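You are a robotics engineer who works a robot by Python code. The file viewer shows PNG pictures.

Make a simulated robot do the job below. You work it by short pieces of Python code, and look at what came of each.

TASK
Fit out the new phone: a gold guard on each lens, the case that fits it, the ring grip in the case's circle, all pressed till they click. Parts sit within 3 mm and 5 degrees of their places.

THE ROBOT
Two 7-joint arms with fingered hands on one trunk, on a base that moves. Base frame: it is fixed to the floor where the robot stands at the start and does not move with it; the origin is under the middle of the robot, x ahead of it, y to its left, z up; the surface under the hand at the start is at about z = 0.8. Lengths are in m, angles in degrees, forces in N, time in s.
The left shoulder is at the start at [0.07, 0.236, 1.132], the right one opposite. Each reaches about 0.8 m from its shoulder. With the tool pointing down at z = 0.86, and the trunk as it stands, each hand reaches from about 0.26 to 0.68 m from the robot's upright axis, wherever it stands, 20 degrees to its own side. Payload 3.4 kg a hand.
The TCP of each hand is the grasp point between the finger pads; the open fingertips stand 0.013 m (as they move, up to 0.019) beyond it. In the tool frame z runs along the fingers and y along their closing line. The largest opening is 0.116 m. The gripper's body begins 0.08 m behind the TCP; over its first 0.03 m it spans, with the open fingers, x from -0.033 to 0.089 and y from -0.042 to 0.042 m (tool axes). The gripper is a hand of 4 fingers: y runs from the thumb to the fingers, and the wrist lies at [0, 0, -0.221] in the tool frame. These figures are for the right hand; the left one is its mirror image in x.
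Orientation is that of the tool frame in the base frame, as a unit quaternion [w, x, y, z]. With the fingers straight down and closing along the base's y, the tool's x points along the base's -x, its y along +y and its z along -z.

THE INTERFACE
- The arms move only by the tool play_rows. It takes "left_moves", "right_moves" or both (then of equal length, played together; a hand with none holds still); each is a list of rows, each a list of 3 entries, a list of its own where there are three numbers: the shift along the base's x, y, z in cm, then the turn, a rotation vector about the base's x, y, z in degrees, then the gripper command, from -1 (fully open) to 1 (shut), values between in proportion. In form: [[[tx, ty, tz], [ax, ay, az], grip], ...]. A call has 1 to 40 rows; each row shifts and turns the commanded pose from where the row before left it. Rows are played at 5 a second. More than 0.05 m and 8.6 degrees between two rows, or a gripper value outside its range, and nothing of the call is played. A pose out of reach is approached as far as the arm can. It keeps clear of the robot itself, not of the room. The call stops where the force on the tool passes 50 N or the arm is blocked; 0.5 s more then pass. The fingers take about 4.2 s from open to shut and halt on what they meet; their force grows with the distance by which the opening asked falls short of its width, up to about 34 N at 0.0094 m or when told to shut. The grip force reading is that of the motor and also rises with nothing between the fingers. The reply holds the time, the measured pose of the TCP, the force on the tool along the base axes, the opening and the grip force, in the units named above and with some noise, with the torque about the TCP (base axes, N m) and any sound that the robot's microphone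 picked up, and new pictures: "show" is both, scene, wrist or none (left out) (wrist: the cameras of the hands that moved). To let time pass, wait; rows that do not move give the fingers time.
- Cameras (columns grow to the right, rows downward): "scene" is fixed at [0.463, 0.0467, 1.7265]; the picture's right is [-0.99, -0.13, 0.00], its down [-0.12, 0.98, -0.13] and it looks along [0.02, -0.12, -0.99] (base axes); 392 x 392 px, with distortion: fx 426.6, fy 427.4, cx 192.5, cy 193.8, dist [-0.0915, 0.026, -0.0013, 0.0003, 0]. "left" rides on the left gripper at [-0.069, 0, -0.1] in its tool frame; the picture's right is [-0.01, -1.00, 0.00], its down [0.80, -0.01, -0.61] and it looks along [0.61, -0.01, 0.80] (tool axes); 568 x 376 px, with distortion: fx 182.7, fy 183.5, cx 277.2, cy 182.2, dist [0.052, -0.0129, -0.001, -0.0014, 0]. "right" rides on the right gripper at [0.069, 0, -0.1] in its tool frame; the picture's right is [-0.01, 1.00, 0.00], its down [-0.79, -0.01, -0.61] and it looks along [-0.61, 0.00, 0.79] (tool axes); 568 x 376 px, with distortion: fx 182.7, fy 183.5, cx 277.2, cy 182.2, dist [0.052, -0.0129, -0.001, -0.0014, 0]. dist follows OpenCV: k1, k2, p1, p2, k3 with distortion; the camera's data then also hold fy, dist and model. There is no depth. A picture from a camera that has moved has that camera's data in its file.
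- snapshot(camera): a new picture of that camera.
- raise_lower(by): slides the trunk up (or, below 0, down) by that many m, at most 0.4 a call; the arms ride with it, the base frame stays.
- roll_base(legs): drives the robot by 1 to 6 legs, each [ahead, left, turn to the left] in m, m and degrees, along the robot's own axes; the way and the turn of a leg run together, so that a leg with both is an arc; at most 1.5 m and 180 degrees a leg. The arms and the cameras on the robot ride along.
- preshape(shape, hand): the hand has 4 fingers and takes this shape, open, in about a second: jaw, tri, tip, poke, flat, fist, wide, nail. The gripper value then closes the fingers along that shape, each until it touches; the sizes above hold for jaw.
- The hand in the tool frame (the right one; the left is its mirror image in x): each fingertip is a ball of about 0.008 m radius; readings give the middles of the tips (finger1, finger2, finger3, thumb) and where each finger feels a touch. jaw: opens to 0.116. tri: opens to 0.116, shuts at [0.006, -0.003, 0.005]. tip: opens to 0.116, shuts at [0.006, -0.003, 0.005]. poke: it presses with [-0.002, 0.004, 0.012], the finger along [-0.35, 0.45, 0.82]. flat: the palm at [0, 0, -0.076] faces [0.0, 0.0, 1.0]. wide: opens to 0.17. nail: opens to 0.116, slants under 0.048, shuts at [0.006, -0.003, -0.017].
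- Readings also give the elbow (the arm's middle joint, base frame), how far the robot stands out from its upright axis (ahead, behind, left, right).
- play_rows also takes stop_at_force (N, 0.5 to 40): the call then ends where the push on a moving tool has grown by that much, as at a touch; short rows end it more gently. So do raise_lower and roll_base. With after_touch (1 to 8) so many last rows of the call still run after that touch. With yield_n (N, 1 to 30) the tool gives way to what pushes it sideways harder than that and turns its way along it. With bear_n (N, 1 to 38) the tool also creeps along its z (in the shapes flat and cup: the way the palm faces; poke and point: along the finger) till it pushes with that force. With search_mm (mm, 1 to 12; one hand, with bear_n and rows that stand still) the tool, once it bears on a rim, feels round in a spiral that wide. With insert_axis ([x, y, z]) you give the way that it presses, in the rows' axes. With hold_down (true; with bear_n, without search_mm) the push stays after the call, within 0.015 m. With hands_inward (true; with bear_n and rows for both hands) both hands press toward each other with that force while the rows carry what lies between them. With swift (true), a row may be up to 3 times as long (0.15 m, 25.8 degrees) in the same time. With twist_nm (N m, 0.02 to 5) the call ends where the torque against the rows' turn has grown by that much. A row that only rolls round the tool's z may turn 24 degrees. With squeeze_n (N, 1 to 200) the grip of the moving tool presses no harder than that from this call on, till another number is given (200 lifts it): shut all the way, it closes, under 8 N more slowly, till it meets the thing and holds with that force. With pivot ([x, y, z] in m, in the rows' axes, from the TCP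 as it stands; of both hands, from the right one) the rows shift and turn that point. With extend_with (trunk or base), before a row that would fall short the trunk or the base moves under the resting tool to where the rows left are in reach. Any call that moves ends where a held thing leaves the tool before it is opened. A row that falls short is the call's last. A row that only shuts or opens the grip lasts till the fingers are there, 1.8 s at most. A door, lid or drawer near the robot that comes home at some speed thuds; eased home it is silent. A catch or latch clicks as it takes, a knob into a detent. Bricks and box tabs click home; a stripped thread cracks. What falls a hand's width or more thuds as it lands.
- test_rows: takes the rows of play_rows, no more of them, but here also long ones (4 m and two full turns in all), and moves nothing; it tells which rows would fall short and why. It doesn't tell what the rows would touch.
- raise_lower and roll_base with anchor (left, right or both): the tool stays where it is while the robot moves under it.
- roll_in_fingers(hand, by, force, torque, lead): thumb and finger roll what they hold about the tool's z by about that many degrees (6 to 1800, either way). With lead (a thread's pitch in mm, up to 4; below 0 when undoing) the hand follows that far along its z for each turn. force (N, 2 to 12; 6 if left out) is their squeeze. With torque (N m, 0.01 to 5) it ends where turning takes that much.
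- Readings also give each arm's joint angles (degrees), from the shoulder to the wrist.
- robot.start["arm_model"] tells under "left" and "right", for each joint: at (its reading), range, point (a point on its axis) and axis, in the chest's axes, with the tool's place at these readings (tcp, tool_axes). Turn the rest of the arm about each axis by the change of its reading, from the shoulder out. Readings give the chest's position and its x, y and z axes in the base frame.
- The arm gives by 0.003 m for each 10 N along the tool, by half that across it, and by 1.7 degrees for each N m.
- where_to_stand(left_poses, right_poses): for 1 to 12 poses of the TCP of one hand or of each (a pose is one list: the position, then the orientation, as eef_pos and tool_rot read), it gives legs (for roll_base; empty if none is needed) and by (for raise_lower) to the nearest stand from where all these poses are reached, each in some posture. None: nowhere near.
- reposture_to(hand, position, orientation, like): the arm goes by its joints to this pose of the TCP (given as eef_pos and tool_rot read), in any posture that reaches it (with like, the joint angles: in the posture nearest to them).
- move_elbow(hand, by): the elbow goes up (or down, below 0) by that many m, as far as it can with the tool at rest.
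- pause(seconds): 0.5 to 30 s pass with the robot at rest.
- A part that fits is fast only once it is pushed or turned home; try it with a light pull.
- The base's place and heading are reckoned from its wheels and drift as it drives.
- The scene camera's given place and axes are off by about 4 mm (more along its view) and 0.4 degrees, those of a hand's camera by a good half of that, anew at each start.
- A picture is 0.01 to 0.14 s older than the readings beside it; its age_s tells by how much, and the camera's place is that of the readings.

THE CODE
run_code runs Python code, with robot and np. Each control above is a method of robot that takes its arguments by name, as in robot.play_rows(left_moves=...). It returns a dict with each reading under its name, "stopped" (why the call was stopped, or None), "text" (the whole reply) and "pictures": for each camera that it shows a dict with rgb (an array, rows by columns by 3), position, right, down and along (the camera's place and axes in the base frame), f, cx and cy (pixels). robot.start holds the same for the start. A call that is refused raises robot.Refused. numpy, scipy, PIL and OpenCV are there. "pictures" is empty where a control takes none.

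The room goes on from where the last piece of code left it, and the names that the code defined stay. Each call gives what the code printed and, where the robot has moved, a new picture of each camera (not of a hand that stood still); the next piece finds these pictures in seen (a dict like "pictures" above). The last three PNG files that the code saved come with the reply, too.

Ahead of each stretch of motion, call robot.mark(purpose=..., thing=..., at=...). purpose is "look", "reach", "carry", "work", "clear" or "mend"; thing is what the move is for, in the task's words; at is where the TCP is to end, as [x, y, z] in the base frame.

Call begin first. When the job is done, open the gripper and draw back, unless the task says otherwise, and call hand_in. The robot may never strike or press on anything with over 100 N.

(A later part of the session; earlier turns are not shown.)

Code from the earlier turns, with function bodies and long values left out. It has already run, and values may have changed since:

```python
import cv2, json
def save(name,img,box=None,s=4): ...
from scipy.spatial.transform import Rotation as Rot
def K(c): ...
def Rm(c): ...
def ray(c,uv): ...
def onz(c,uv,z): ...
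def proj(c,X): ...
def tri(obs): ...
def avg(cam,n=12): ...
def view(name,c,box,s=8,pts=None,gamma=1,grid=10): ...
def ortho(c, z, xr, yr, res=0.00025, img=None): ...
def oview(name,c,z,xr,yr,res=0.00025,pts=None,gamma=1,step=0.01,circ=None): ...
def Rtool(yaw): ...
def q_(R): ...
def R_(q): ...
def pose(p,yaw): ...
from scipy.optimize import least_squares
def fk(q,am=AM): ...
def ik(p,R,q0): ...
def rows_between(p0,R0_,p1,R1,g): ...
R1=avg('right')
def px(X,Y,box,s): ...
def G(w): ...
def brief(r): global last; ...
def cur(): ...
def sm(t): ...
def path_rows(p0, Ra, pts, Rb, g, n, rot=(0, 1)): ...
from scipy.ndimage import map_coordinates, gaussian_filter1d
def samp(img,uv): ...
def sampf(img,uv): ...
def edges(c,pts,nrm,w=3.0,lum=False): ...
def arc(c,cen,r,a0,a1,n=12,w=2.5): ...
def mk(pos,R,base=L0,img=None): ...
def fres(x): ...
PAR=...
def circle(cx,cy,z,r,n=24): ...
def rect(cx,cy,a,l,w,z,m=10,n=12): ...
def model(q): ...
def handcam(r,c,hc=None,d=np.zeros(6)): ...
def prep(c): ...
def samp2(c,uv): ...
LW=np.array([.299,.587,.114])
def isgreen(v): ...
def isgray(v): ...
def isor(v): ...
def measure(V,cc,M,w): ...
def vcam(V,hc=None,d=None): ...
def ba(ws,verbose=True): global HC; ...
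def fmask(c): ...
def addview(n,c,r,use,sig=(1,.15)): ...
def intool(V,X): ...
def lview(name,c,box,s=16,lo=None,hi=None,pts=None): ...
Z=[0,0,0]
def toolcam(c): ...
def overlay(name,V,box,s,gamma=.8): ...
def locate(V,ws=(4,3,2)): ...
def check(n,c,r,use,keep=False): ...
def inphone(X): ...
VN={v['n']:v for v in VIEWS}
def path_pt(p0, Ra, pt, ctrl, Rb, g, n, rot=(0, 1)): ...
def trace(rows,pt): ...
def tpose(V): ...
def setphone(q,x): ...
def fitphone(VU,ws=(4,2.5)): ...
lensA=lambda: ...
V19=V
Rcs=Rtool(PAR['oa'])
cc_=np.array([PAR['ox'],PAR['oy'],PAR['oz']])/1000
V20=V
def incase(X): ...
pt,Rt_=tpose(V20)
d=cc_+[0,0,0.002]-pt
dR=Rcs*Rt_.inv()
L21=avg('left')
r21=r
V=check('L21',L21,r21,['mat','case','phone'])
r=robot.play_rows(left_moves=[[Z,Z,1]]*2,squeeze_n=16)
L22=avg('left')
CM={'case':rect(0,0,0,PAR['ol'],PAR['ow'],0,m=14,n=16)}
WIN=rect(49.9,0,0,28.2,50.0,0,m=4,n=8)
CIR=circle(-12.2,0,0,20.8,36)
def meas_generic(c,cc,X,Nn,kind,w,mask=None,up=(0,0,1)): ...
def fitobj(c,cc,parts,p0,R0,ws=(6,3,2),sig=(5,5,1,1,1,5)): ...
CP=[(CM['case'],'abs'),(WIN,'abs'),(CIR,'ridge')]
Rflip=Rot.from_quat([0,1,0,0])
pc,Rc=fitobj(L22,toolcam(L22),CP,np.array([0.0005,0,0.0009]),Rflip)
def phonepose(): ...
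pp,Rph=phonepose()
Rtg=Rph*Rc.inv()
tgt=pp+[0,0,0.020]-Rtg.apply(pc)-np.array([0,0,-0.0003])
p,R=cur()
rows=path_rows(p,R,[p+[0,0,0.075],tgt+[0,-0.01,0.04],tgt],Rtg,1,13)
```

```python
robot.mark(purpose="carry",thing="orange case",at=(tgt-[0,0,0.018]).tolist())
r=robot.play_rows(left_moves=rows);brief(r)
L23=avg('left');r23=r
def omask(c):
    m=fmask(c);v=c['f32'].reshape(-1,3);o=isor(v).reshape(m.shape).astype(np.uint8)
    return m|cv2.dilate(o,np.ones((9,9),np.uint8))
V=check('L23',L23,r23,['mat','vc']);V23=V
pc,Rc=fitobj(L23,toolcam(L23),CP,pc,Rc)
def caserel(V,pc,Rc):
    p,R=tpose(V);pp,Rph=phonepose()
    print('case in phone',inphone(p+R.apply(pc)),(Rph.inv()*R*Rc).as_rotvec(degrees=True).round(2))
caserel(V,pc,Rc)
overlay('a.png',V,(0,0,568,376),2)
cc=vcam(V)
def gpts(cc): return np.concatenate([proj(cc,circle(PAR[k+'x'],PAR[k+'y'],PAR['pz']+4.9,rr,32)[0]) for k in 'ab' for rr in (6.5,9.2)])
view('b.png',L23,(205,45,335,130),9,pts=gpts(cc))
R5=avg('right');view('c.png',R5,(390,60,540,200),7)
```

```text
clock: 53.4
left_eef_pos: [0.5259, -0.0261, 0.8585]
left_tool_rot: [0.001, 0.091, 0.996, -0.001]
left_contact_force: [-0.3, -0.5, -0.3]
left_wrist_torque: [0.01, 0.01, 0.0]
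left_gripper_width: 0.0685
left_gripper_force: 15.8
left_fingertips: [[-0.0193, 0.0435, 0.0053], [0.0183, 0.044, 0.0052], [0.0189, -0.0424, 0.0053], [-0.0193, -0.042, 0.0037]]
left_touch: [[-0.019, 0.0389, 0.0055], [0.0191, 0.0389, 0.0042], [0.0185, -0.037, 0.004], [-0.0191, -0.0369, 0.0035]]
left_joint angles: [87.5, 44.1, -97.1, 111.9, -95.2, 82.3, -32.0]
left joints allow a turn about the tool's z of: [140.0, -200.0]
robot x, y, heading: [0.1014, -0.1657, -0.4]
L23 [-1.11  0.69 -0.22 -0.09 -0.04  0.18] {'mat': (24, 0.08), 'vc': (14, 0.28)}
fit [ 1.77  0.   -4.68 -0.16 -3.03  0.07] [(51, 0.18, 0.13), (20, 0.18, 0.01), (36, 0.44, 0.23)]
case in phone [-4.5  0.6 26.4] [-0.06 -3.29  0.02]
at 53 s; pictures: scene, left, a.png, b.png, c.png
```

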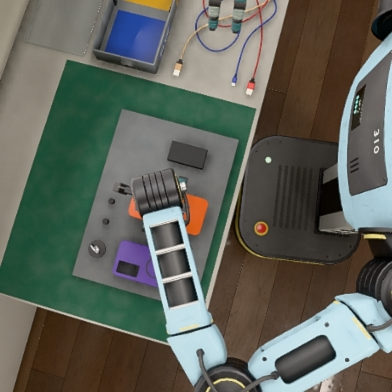

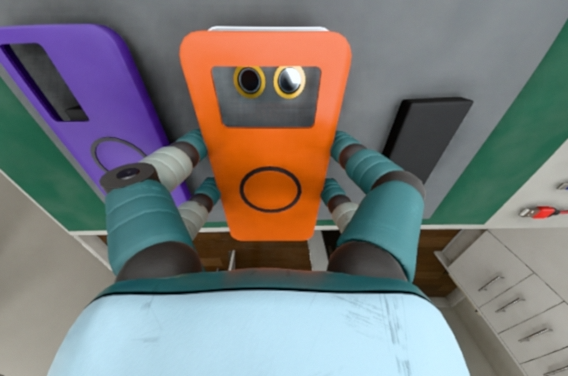

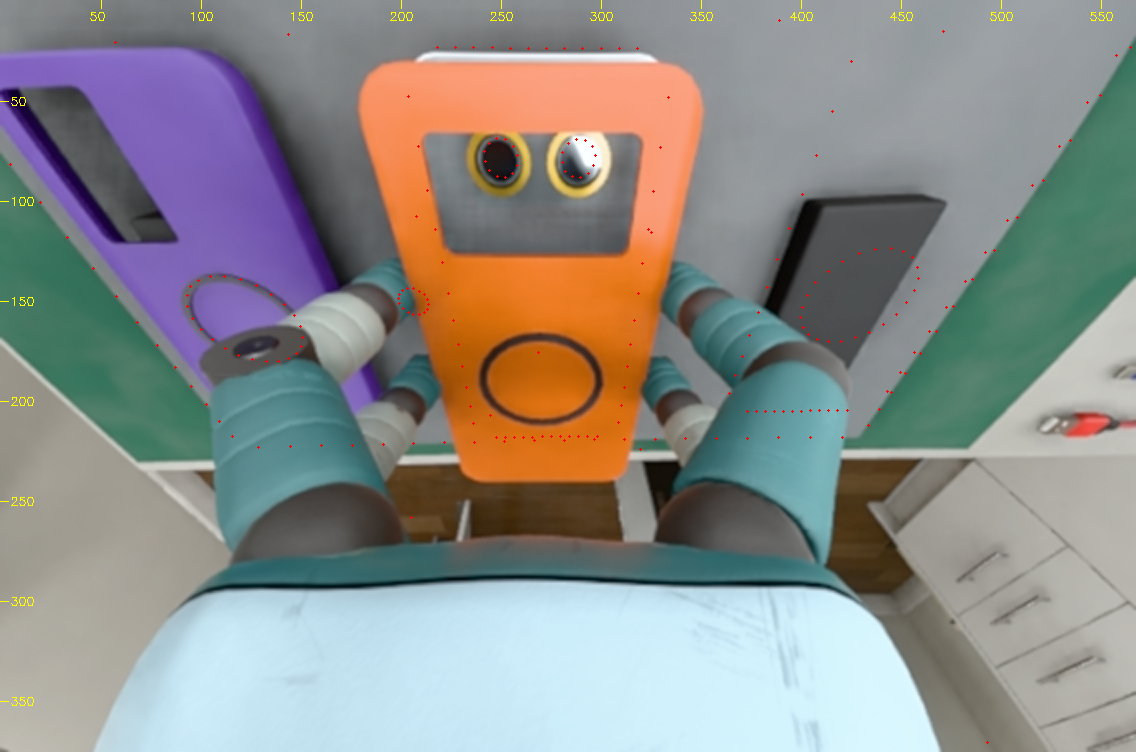

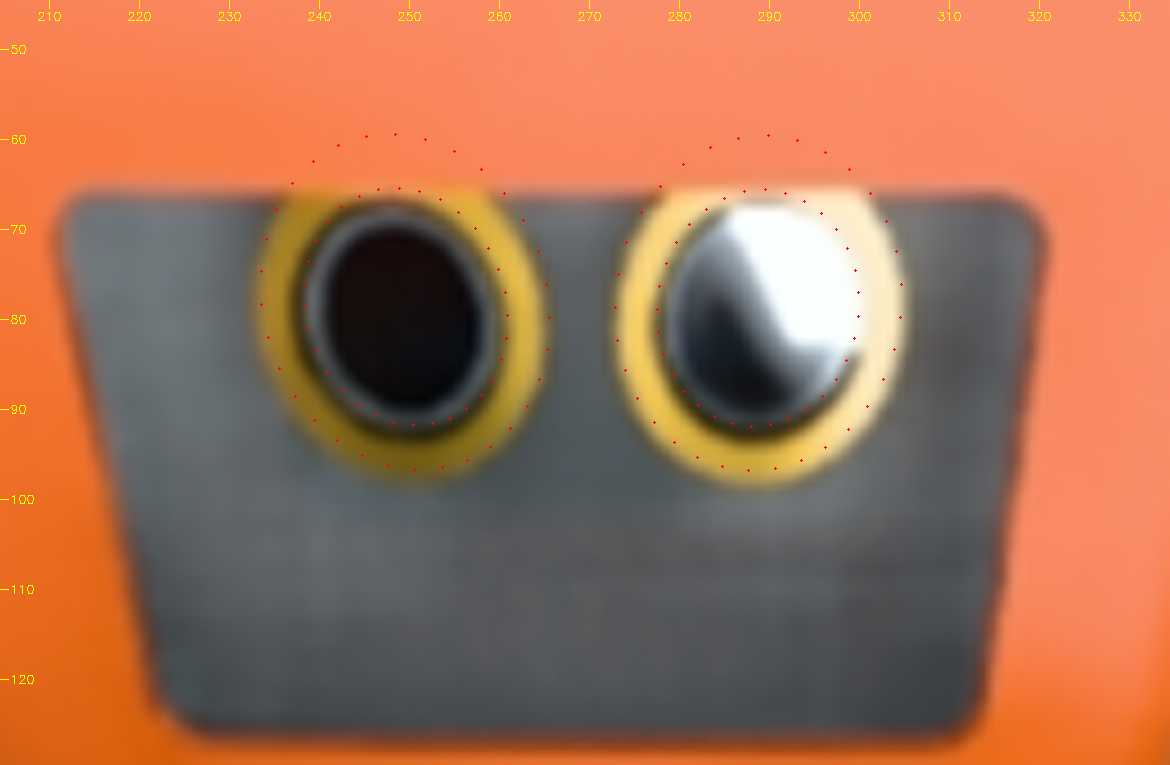

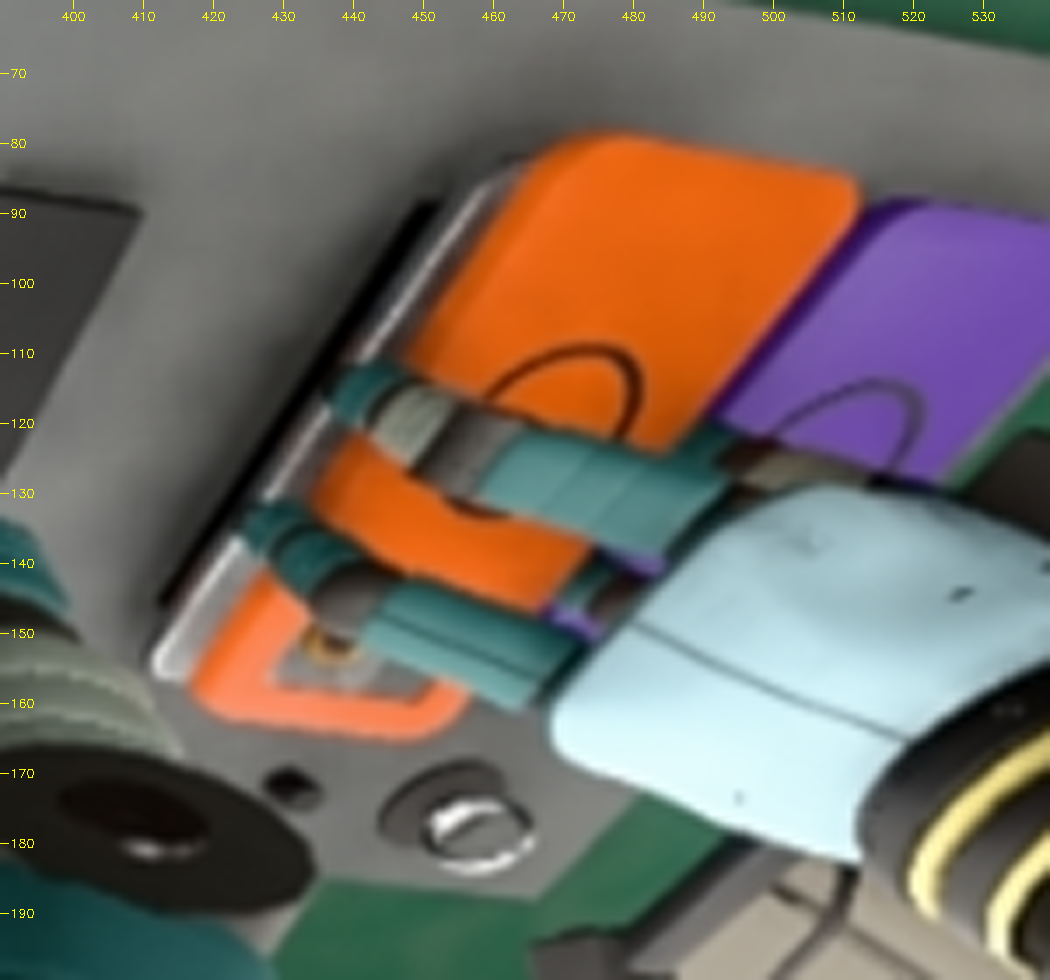

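```python
WIN=rect(49.9,0,0,27.7,49.4,0,m=4,n=8);CIR=circle(-12.2,0,0,20.65,36);CP=[(CM['case'],'abs'),(WIN,'abs'),(CIR,'ridge')]
pc22,Rc22=fitobj(L22,toolcam(L22),CP,np.array([0.0005,0,0.0009]),Rflip)
pc,Rc=fitobj(L23,toolcam(L23),CP,pc22+[0.004,0,-0.001],Rc22,ws=(8,5,3,2),sig=(5,5,5,3,3,5))
print(pc22,pc,(Rc*Rflip.inv()).as_rotvec(degrees=True))
caserel(V23,pc,Rc)
tc=toolcam(L23)
view('a.png',L23,(160,10,380,260),4,pts=np.concatenate([proj(tc,pc+Rc.apply(P_[0][0])) for P_ in CP]))
view('b.png',L22,(160,10,380,260),4,pts=np.concatenate([proj(tc,pc22+Rc22.apply(P_[0][0])) for P_ in CP]))
```

```text
fit [ 0.15  1.27 -0.27 -0.   -0.13 -0.82] [(62, 0.11, 0.11), (32, 1.07, -1.07), (36, 0.4, -0.4)]
fit [-2.27 -0.04 -4.34 -0.14 -3.58  0.14] [(43, 0.16, 0.03), (30, 0.37, 0.08), (36, 0.14, -0.09)]
[0.0006456  0.00126977 0.00062606] [ 0.00237788  0.00123302 -0.00471832] [-0.11720107 -3.7178716  -0.68525968]
case in phone [-4.5  0.5 27.1] [-0.1  -3.9  -0.03]
at 53 s; pictures: a.png, b.png
```

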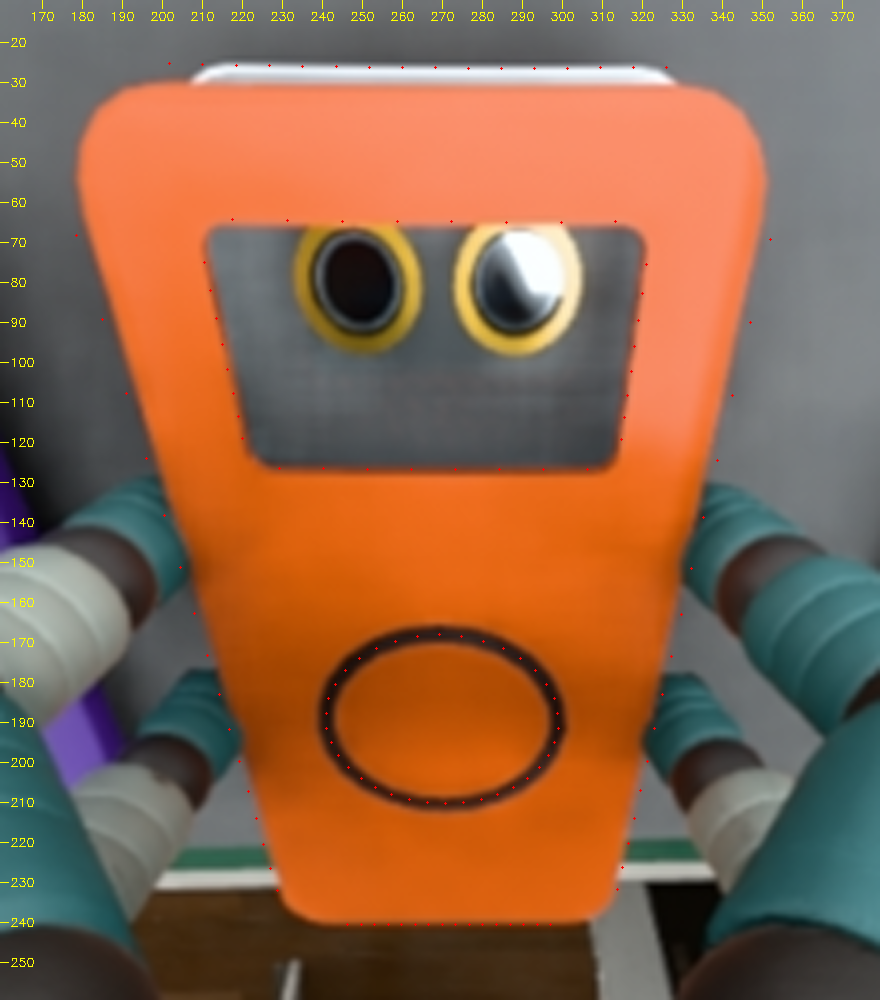

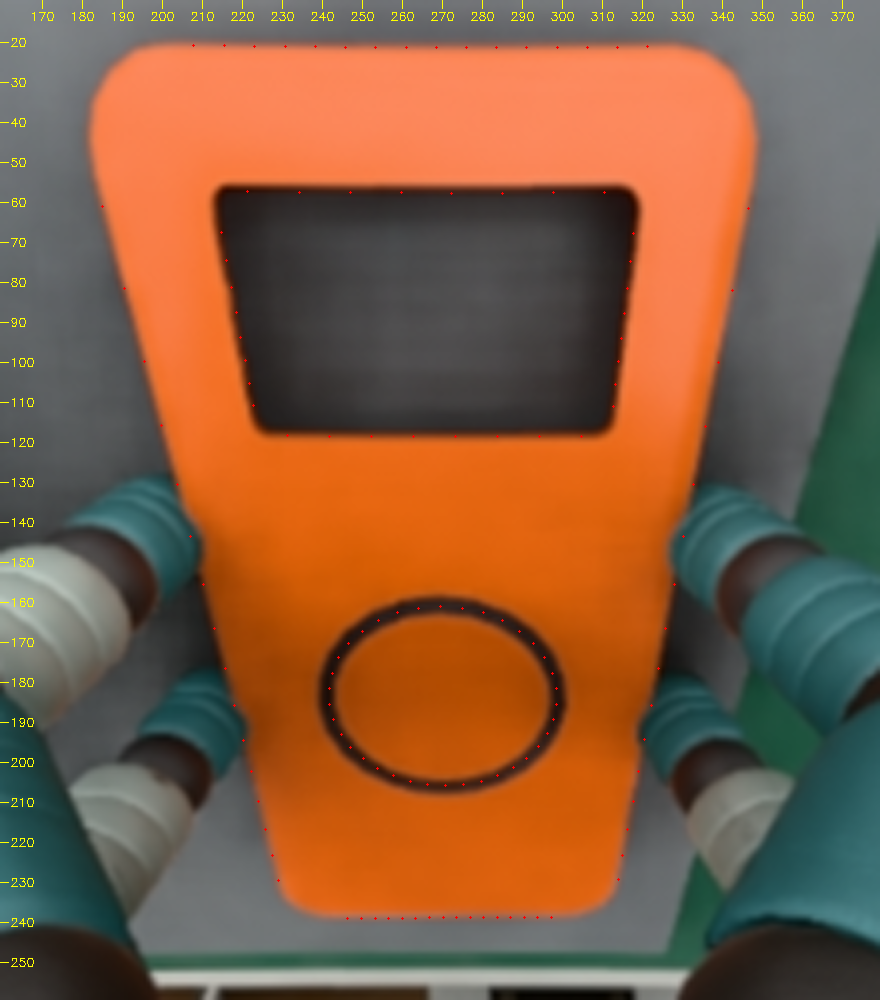

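```python
_mg=meas_generic
def chroma(c):
    if 'chr' not in c:
        v=c['f32'];o=(v[...,0]-v[...,2]);c['chr']={'f32':np.repeat(o[...,None],3,2)}
    return c['chr']
def meas_generic(c,cc,X,Nn,kind,w,mask=None,up=(0,0,1)):
    if kind.startswith('o_'):
        if w>2: return _mg(chroma(c),cc,X,Nn,kind[2:],w,up=up)
        return _mg(c,cc,X,Nn,'abs',w,up=up)
    return _mg(c,cc,X,Nn,kind,w,up=up)
WIN=rect(50.1,0,0,28.8,50.5,0,m=4,n=8);CIR=circle(-12.2,0,0,20.9,36);CP=[(CM['case'],'o_down'),(WIN,'o_up'),(CIR,'ridge')]
sg=(5,5,5,3,3,5)
a21=fitobj(L21,toolcam(L21),CP,np.array([0.0005,0,0.0009]),Rflip,ws=(8,4,1.5),sig=sg)
pc22,Rc22=fitobj(L22,toolcam(L22),CP,np.array([0.0005,0,0.0009]),Rflip,ws=(8,4,1.5),sig=sg)
pc,Rc=fitobj(L23,toolcam(L23),CP,pc22+[0.004,0,-0.001],Rc22,ws=(8,4,1.5),sig=sg)
print(pc22,pc,(Rc*Rflip.inv()).as_rotvec(degrees=True))
caserel(V23,pc,Rc)
view('a.png',L23,(160,10,380,260),4,pts=np.concatenate([proj(tc,pc+Rc.apply(P_[0][0])) for P_ in CP]))
VR=dict(VN['R1']);VR['c']=dict(R5,position=R1['position'],right=R1['right'],down=R1['down'],along=R1['along']);VR['d']=VR['d'].copy();VR['use']=['mat','vc'];locate(VR)
p,R=tpose(V23)
view('b.png',R5,(390,60,540,200),7,pts=np.concatenate([proj(vcam(VR),p+R.apply(pc+Rc.apply(P_[0][0]))) for P_ in CP]))
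S6=avg('scene')
view('c.png',S6,(110,160,230,280),8,pts=np.concatenate([proj(vcam(VN['S0']),p+R.apply(pc+Rc.apply(P_[0][0]))) for P_ in CP]))
```

```text
fit [ 0.13 -0.38  0.09  0.04  0.11 -0.34] [(64, 0.11, 0.01), (32, 0.19, 0.12), (36, 0.14, -0.08)]
fit [ 0.19  1.29 -0.19  0.03 -0.09 -0.82] [(61, 0.11, 0.05), (32, 0.21, 0.13), (36, 0.17, -0.09)]
fit [-1.03 -0.   -2.61  0.09 -2.92  0.03] [(55, 0.22, 0.1), (31, 0.22, -0.07), (36, 0.12, -0.0)]
[0.00068887 0.00128718 0.00071149] [ 0.0036614   0.00128258 -0.00290288] [ 0.15041934 -3.01185175 -0.7850474 ]
case in phone [-5.8  0.6 25.3] [-0.36 -3.19  0.07]
R1 [-1.64  0.68  5.45  0.07 -0.03  0.03] {'mat': (50, 0.09), 'vc': (19, 0.11)}
at 53 s; pictures: a.png, b.png, c.png
```

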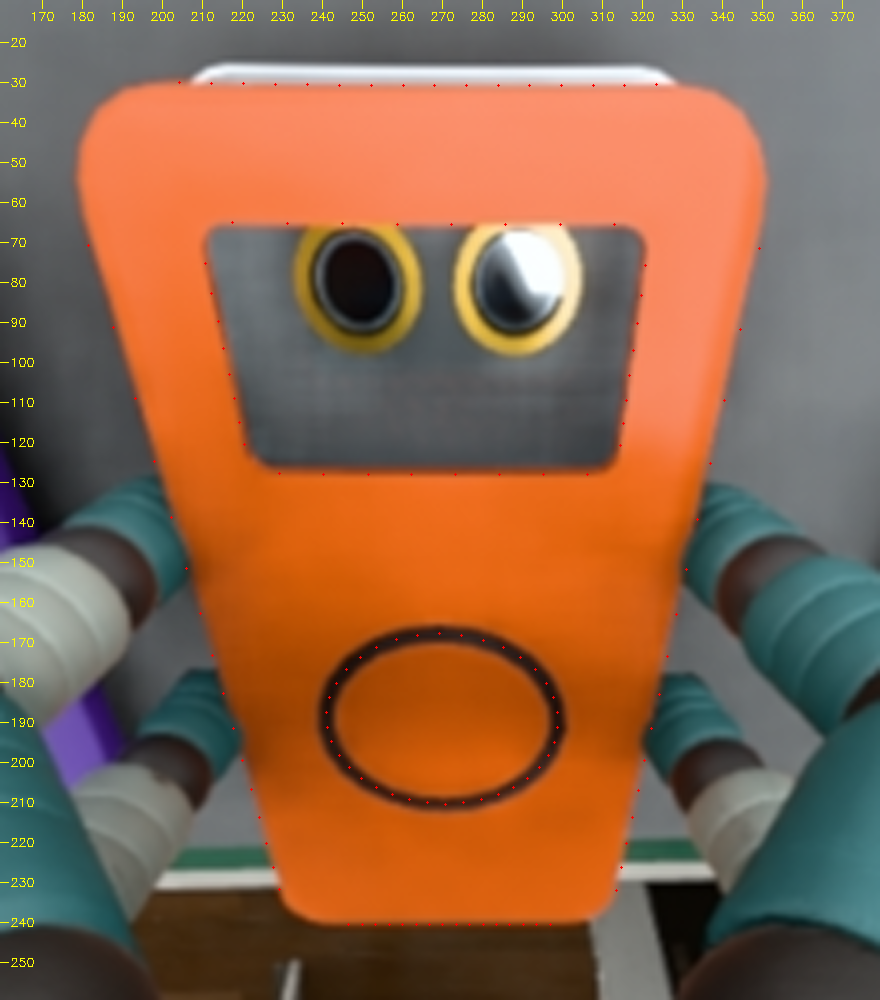

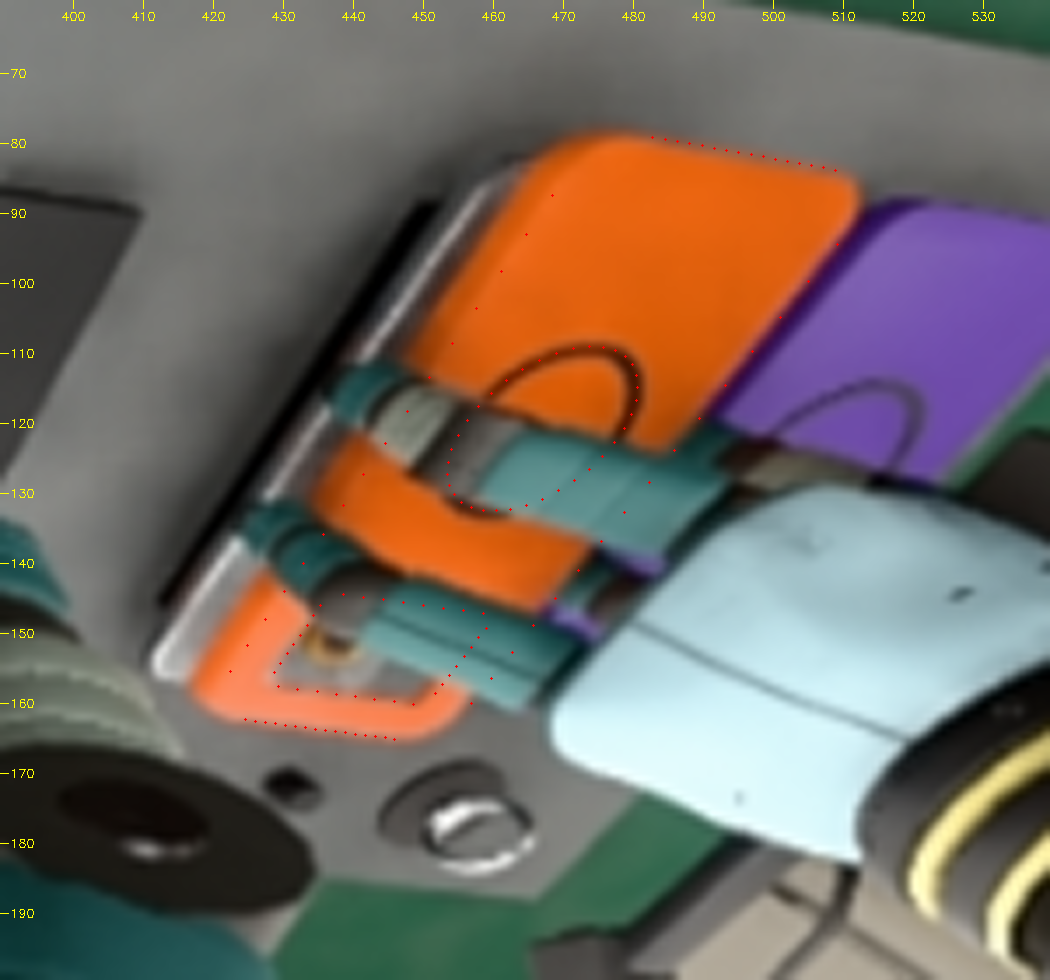

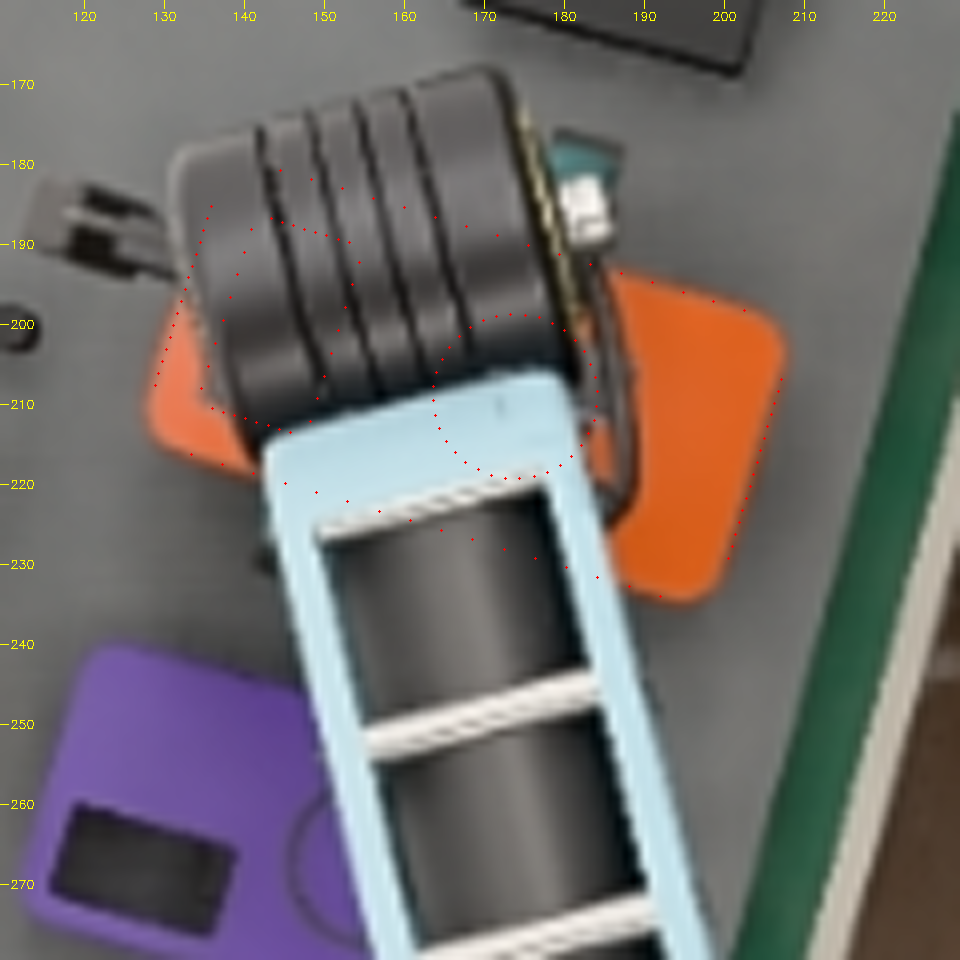

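```python
def arcm(cx,cy,z,r,a0,a1,n=20):
    a=np.radians(np.linspace(a0,a1,n));return np.c_[cx+r*np.cos(a),cy+r*np.sin(a),np.full(n,z)]/1000,np.c_[np.cos(a),np.sin(a),0*a]
def phone_in_tool(V,a0=50,a1=310):
    p,R=tpose(V);pp,Rph=phonepose()
    parts=[(arcm(49.9,s*11.3,4.9,6.6,a0,a1),'up') for s in (1,-1)]+[(arcm(49.9,s*11.3,4.9,9.2,a0,a1),'down') for s in (1,-1)]
    return fitobj(V['c'],toolcam(V['c']),parts,R.inv().apply(pp-p),R.inv()*Rph,ws=(3,1.5),sig=(3,3,.5,.05,.05,.1))
pq,Rq=phone_in_tool(V23)
print(Rq.inv().apply(pc-pq)*1000,(Rq.inv()*Rc).as_rotvec(degrees=True))
# edges of the phone's head and of the case's head, in the phone frame
X=np.c_[np.full(12,73.3),np.linspace(-24,24,12),np.zeros(12)]/1000
i,uv,n=_mg(L23,tc,pq+Rq.apply(X),Rq.apply(np.tile([1.,0,0],(12,1))),'down',2.5,up=Rq.apply([0,0,1]))
cph=mk(Rq.inv().apply(tc['position']-pq),Rq.inv().as_matrix()@Rm(tc),L23)
e=onz(cph,uv,0)*1000;print(e.round(2),np.degrees(np.polyfit(e[:,1],e[:,0],1)[0]))
for V_ in (V19,V20):
    a,b=phone_in_tool(V_,0,340)
    a2,b2=fitobj(V_['c'],toolcam(V_['c']),[(rect(0,0,0,PAR['pl'],PAR['pw'],0),'down')],a,b,ws=(3,1.5),sig=(3,3,.5,.05,.05,1))
    print(b2.inv().apply(a-a2)*1000)
```

```text
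fit [ 0.78  0.03 -0.97 -0.   -0.01 -0.02] [(20, 0.25, -0.25), (16, 0.2, -0.2), (15, 0.53, 0.53), (20, 0.28, 0.2)]
[-4.98062874  0.53595458 24.32388198] [-0.36128388 -3.18056654  0.05294849]
[[ 73.34 -23.99   0.  ]
 [ 73.38 -19.63   0.  ]
 [ 73.38 -15.27   0.  ]
 [ 73.38 -10.91   0.  ]
 [ 73.38  -6.54   0.  ]
 [ 73.38  -2.18   0.  ]
 [ 73.38   2.18   0.  ]
 [ 73.38   6.54   0.  ]
 [ 73.38  10.9    0.  ]
 [ 73.38  15.26   0.  ]
 [ 73.38  19.62   0.  ]
 [ 73.41  23.97   0.  ]] 0.03793511579906648
fit [ 0.33 -0.36 -0.33  0.    0.   -0.  ] [(12, 0.14, -0.11), (16, 0.16, 0.06), (7, 0.38, -0.38), (2, 0.1, 0.06)]
fit [-0.14  0.28  0.34 -0.01 -0.    0.04] [(26, 0.2, 0.09)]
[ 0.28680829 -0.28431987  0.22986429]
fit [-0.24 -0.   -0.86 -0.02 -0.01  0.  ] [(20, 0.29, -0.23), (19, 0.36, -0.08), (8, 0.32, 0.32), (14, 0.3, 0.04)]
fit [ 0.26 -0.28  0.43  0.01  0.01 -0.02] [(30, 0.12, 0.05)]
[0.2491083  0.28932943 0.42867346]
at 53 s; pictures: none, as the robot has not moved
```

```python
def correct(V,pc,Rc,pq,Rq,h):
    # returns shift of the held point and turn, base axes
    p,R=tpose(V)
    d=R.apply(pq+Rq.apply([0,0,h])-pc);dR=R*Rq*Rc.inv()*R.inv();return d,dR
d,dR=correct(V23,pc,Rc,pq,Rq,0.0135);print(d,dR.as_rotvec(degrees=True))
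p,R=cur();s0=p+R.apply(pc)
r=robot.play_rows(left_moves=path_pt(p,R,pc,[s0+d*[1,1,.3],s0+d],dR*R,1,4,rot=(0,.75)),stop_at_force=4);brief(r)
L24=avg('left');r24=r
def casestate(n,c,r):
    global pc,Rc,pq,Rq
    V=check(n,c,r,['mat','vc'])
    pc,Rc=fitobj(c,toolcam(c),CP,pc,Rc,ws=(8,4,1.5),sig=sg);pq,Rq=phone_in_tool(V,0,340)
    print('in hand',pc.round(4),(Rc*Rflip.inv()).as_rotvec(degrees=True).round(2))
    print('case on phone',(Rq.inv().apply(pc-pq)*1000).round(2),(Rq.inv()*Rc).as_rotvec(degrees=True).round(2))
    tc=toolcam(c)
    view('a.png',c,(160,10,380,260),4,pts=np.concatenate([proj(tc,pc+Rc.apply(P_[0][0])) for P_ in CP]+[proj(tc,pq+Rq.apply(circle(49.9,s*11.3,4.9,9.2)[0])) for s in (1,-1)]))
    return V
V24=casestate('L24',L24,r24)
```

```text
[ 0.00482493 -0.00135262 -0.01082316] [ 0.88251179  3.07696524 -0.05282992]
clock: 54.6
left_eef_pos: [0.532, -0.0275, 0.8476]
left_tool_rot: [-0.024, 0.09, 0.996, 0.004]
left_contact_force: [0.7, 0.0, -0.3]
left_wrist_torque: [-0.01, 0.0, 0.02]
left_gripper_width: 0.0685
left_gripper_force: 15.6
left_fingertips: [[-0.0193, 0.0435, 0.0053], [0.0183, 0.044, 0.0052], [0.0189, -0.0424, 0.0053], [-0.0193, -0.042, 0.0037]]
left_touch: [[-0.0195, 0.0385, 0.0046], [0.0184, 0.0385, 0.0055], [0.0198, -0.0366, 0.0037], [-0.0186, -0.0373, 0.0043]]
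left_joint angles: [86.2, 41.6, -97.5, 107.1, -93.5, 82.9, -34.4]
left joints allow a turn about the tool's z of: [130.0, -200.0]
robot x, y, heading: [0.1014, -0.1657, -0.4]
L24 [-1.63  0.86 -0.88 -0.17 -0.    0.13] {'mat': (23, 0.04), 'vc': (12, 0.17)}
fit [ 0.09 -0.01  0.22  0.05  0.17 -0.04] [(57, 0.29, 0.13), (31, 0.32, 0.04), (36, 0.14, -0.02)]
fit [ 0.52 -0.16 -1.23 -0.   -0.01 -0.02] [(20, 0.2, -0.2), (20, 0.59, -0.4), (14, 0.3, 0.18), (16, 0.26, 0.21)]
in hand [ 0.0038  0.0013 -0.0027] [ 0.19 -2.84 -0.83]
case on phone [ 0.45  0.41 12.44] [-0.14 -0.08  0.15]
at 55 s; pictures: scene, left, a.png
```

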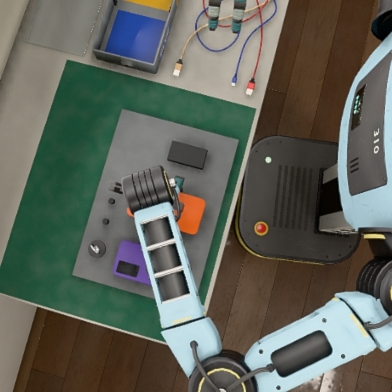

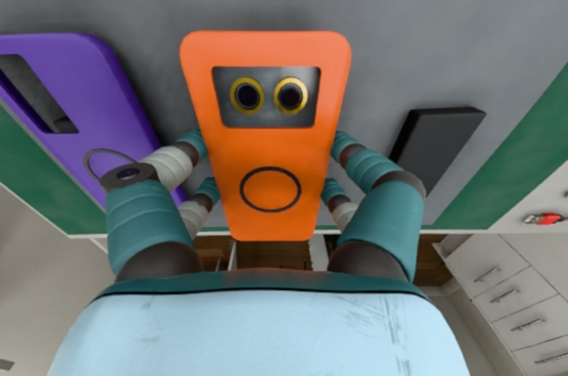

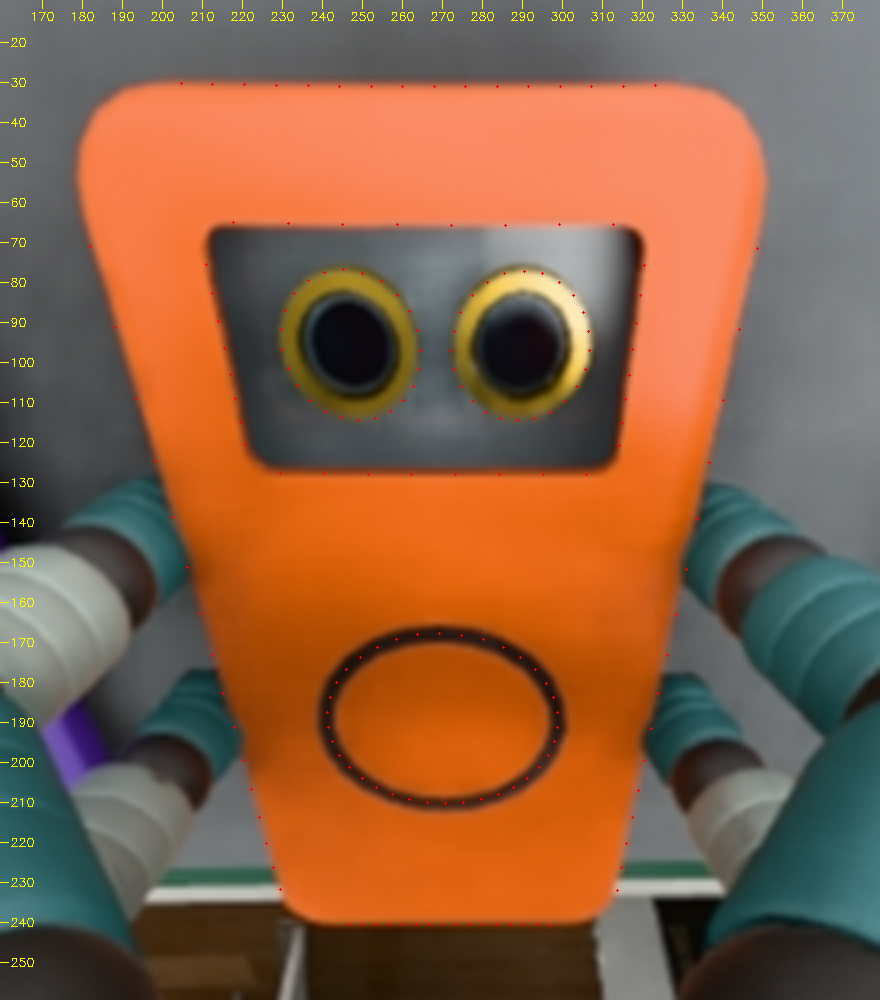

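```python
pp,Rph=phonepose();ua=Rph.apply([1,0,0]);va=Rph.apply([0,1,0])
robot.mark(purpose="work",thing="orange case",at=[0.5316,-0.0278,0.837])
d=(-0.035*ua-0.04*va+[0,0,-0.08])
r=robot.play_rows(left_moves=[[d.tolist(),[0,0,-0.1],1]]+[[Z,Z,1]]*8,bear_n=5,insert_axis=[0,0,-1]);brief(r)
L25=avg('left');r25=r
V25=casestate('L25',L25,r25)
```

```text
clock: 56.6
left_eef_pos: [0.5314, -0.0278, 0.8361]
left_tool_rot: [-0.023, 0.09, 0.996, 0.003]
left_contact_force: [-0.3, 1.1, 3.8]
left_mean force: [0.06, 0.08, 1.42]
left_wrist_torque: [-0.03, -0.01, 0.01]
left_gripper_width: 0.0685
left_gripper_force: 16.3
left_fingertips: [[-0.0193, 0.0435, 0.0053], [0.0183, 0.044, 0.0052], [0.0189, -0.0424, 0.0053], [-0.0193, -0.042, 0.0037]]
left_touch: [[-0.0195, 0.039, 0.0048], [0.0187, 0.0392, 0.0054], [0.019, -0.0373, 0.0043], [-0.0194, -0.0371, 0.0038]]
left_joint angles: [85.2, 41.2, -98.1, 106.6, -94.7, 81.8, -34.4]
left joints allow a turn about the tool's z of: [130.0, -210.0]
robot x, y, heading: [0.1014, -0.1657, -0.4]
heard: snap
L25 [-0.39  1.09  0.52 -0.05 -0.01  0.08] {'mat': (15, 0.08), 'vc': (12, 0.26)}
fit [ 0.01  0.06 -0.33 -0.28  0.11 -0.16] [(57, 0.14, 0.0), (29, 0.45, -0.11), (36, 0.08, 0.06)]
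fit [-0.18  0.21 -0.66 -0.   -0.01 -0.02] [(15, 0.21, 0.1), (20, 0.69, -0.55), (4, 0.87, 0.87), (11, 0.22, 0.22)]
in hand [ 0.0038  0.0013 -0.003 ] [-0.09 -2.73 -0.99]
case on phone [0.41 0.16 3.27] [ 0.17 -0.1   0.26]
at 57 s; pictures: scene, left, a.png
```

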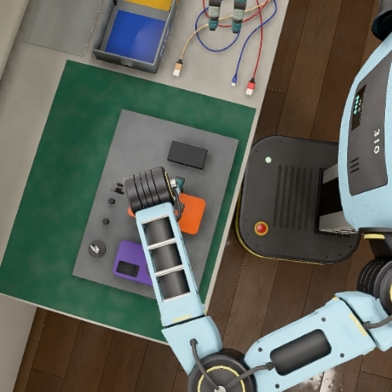

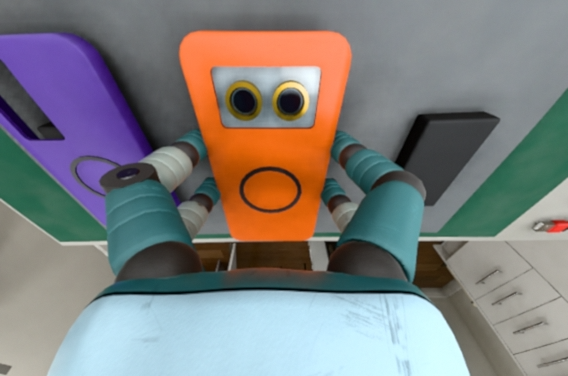

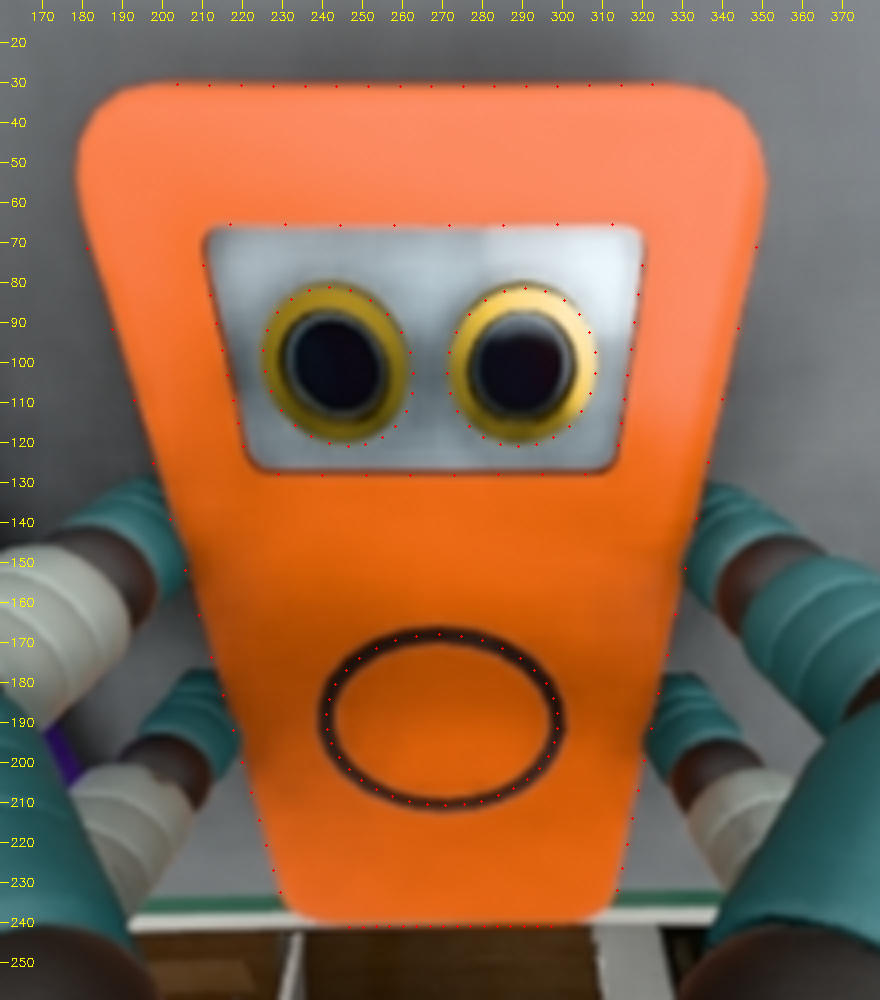

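```python
r=robot.play_rows(left_moves=[[Z,Z,1]]*5,bear_n=14,insert_axis=[0,0,-1]);brief(r)
L26=avg('left');r26=r
V26=casestate('L26',L26,r26)
caserel(V26,pc,Rc)
```

```text
clock: 57.9
left_eef_pos: [0.5316, -0.0295, 0.8363]
left_tool_rot: [-0.025, 0.09, 0.996, 0.007]
left_contact_force: [0.4, 2.5, 14.0]
left_mean force: [-0.22, 0.98, 10.62]
left_wrist_torque: [-0.07, -0.02, 0.02]
left_gripper_width: 0.068
left_gripper_force: 15.8
left_fingertips: [[-0.0193, 0.0435, 0.0053], [0.0183, 0.044, 0.0052], [0.0189, -0.0424, 0.0053], [-0.0187, -0.041, 0.0043]]
left_touch: [[-0.0189, 0.0403, 0.0054], [0.0191, 0.0384, 0.0053], [0.0192, -0.0371, 0.0052], [-0.018, -0.0362, 0.0043]]
left_joint angles: [85.0, 40.8, -98.2, 106.0, -94.6, 82.1, -34.6]
left joints allow a turn about the tool's z of: [130.0, -210.0]
robot x, y, heading: [0.1014, -0.1657, -0.4]
L26 [-1.54  1.05 -0.44 -0.08 -0.15  0.03] {'mat': (15, 0.09), 'vc': (13, 0.21)}
fit [ 0.01  0.17 -0.48  0.3  -0.06 -0.02] [(57, 0.18, 0.07), (28, 0.44, 0.29), (36, 0.16, -0.05)]
fit [ 0.34 -1.49 -0.59  0.   -0.01  0.  ] [(20, 0.41, -0.26), (17, 0.51, -0.35), (4, 0.79, 0.79), (9, 0.33, 0.22)]
in hand [ 0.0038  0.0015 -0.0035] [ 0.21 -2.79 -1.01]
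case on phone [0.33 0.13 3.07] [ 0.31 -0.04  0.24]
case in phone [ 0.  -1.4  3.7] [ 0.31 -0.04  0.24]
at 58 s; pictures: scene, a.png
```

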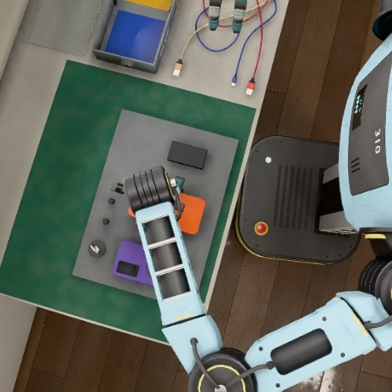

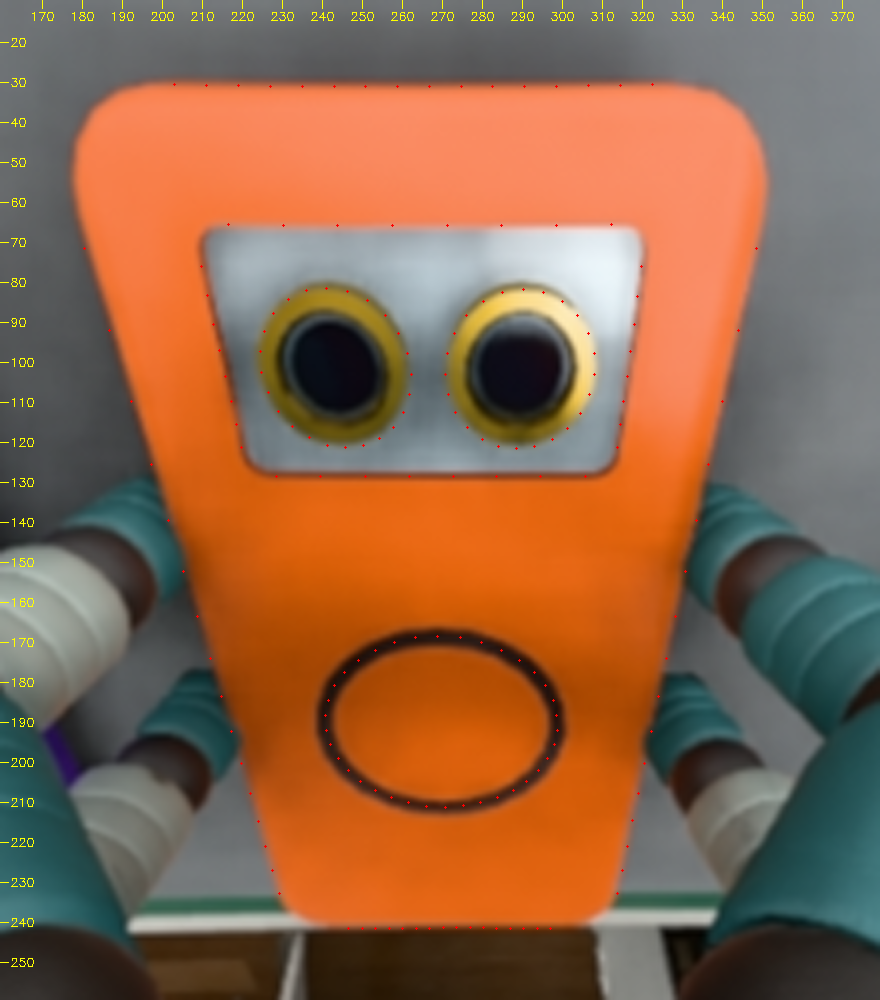

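```python
r=robot.play_rows(left_moves=[[[0,0,0.25],Z,1],[[0,0,0.25],Z,1]]+[[Z,Z,1]]*3);brief(r)
L27=avg('left');r27=r
PAR.update(setphone(PAR,np.array([PAR['px']-0.3,PAR['py']-1.4,PAR['pa']+.2])))
V27=casestate('L27',L27,r27)
caserel(V27,pc,Rc)
```

```text
clock: 58.9
left_eef_pos: [0.5304, -0.0274, 0.8365]
left_tool_rot: [-0.026, 0.09, 0.996, 0.005]
left_contact_force: [0.0, -0.8, 1.4]
left_mean force: [-0.02, -0.6, 2.31]
left_wrist_torque: [-0.05, -0.01, 0.0]
left_gripper_width: 0.068
left_gripper_force: 16.1
left_fingertips: [[-0.0193, 0.0435, 0.0053], [0.0183, 0.044, 0.0052], [0.0189, -0.0424, 0.0053], [-0.019, -0.0421, 0.0036]]
left_touch: [[-0.019, 0.0387, 0.0055], [0.0194, 0.0389, 0.0055], [0.0189, -0.0362, 0.0037], [-0.0183, -0.0369, 0.0037]]
left_joint angles: [85.2, 41.1, -98.1, 106.4, -94.5, 82.1, -34.5]
left joints allow a turn about the tool's z of: [130.0, -210.0]
robot x, y, heading: [0.1014, -0.1657, -0.4]
L27 [ 0.82  0.66  0.18 -0.1  -0.06  0.07] {'mat': (15, 0.07), 'vc': (12, 0.31)}
fit [-0.03 -0.06  0.47 -0.08 -0.35  0.  ] [(58, 0.16, 0.05), (28, 0.46, -0.03), (36, 0.07, 0.01)]
fit [-0.22  1.31 -0.1  -0.   -0.   -0.03] [(15, 0.46, 0.46), (16, 0.66, -0.36), (3, 0.65, 0.65), (11, 0.13, 0.05)]
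in hand [ 0.0037  0.0014 -0.003 ] [ 0.13 -3.14 -1.  ]
case on phone [0.71 0.6  3.93] [ 0.1  -0.21  0.05]
case in phone [1.  1.9 4. ] [ 0.11 -0.21  0.08]
at 59 s; pictures: scene, a.png
```

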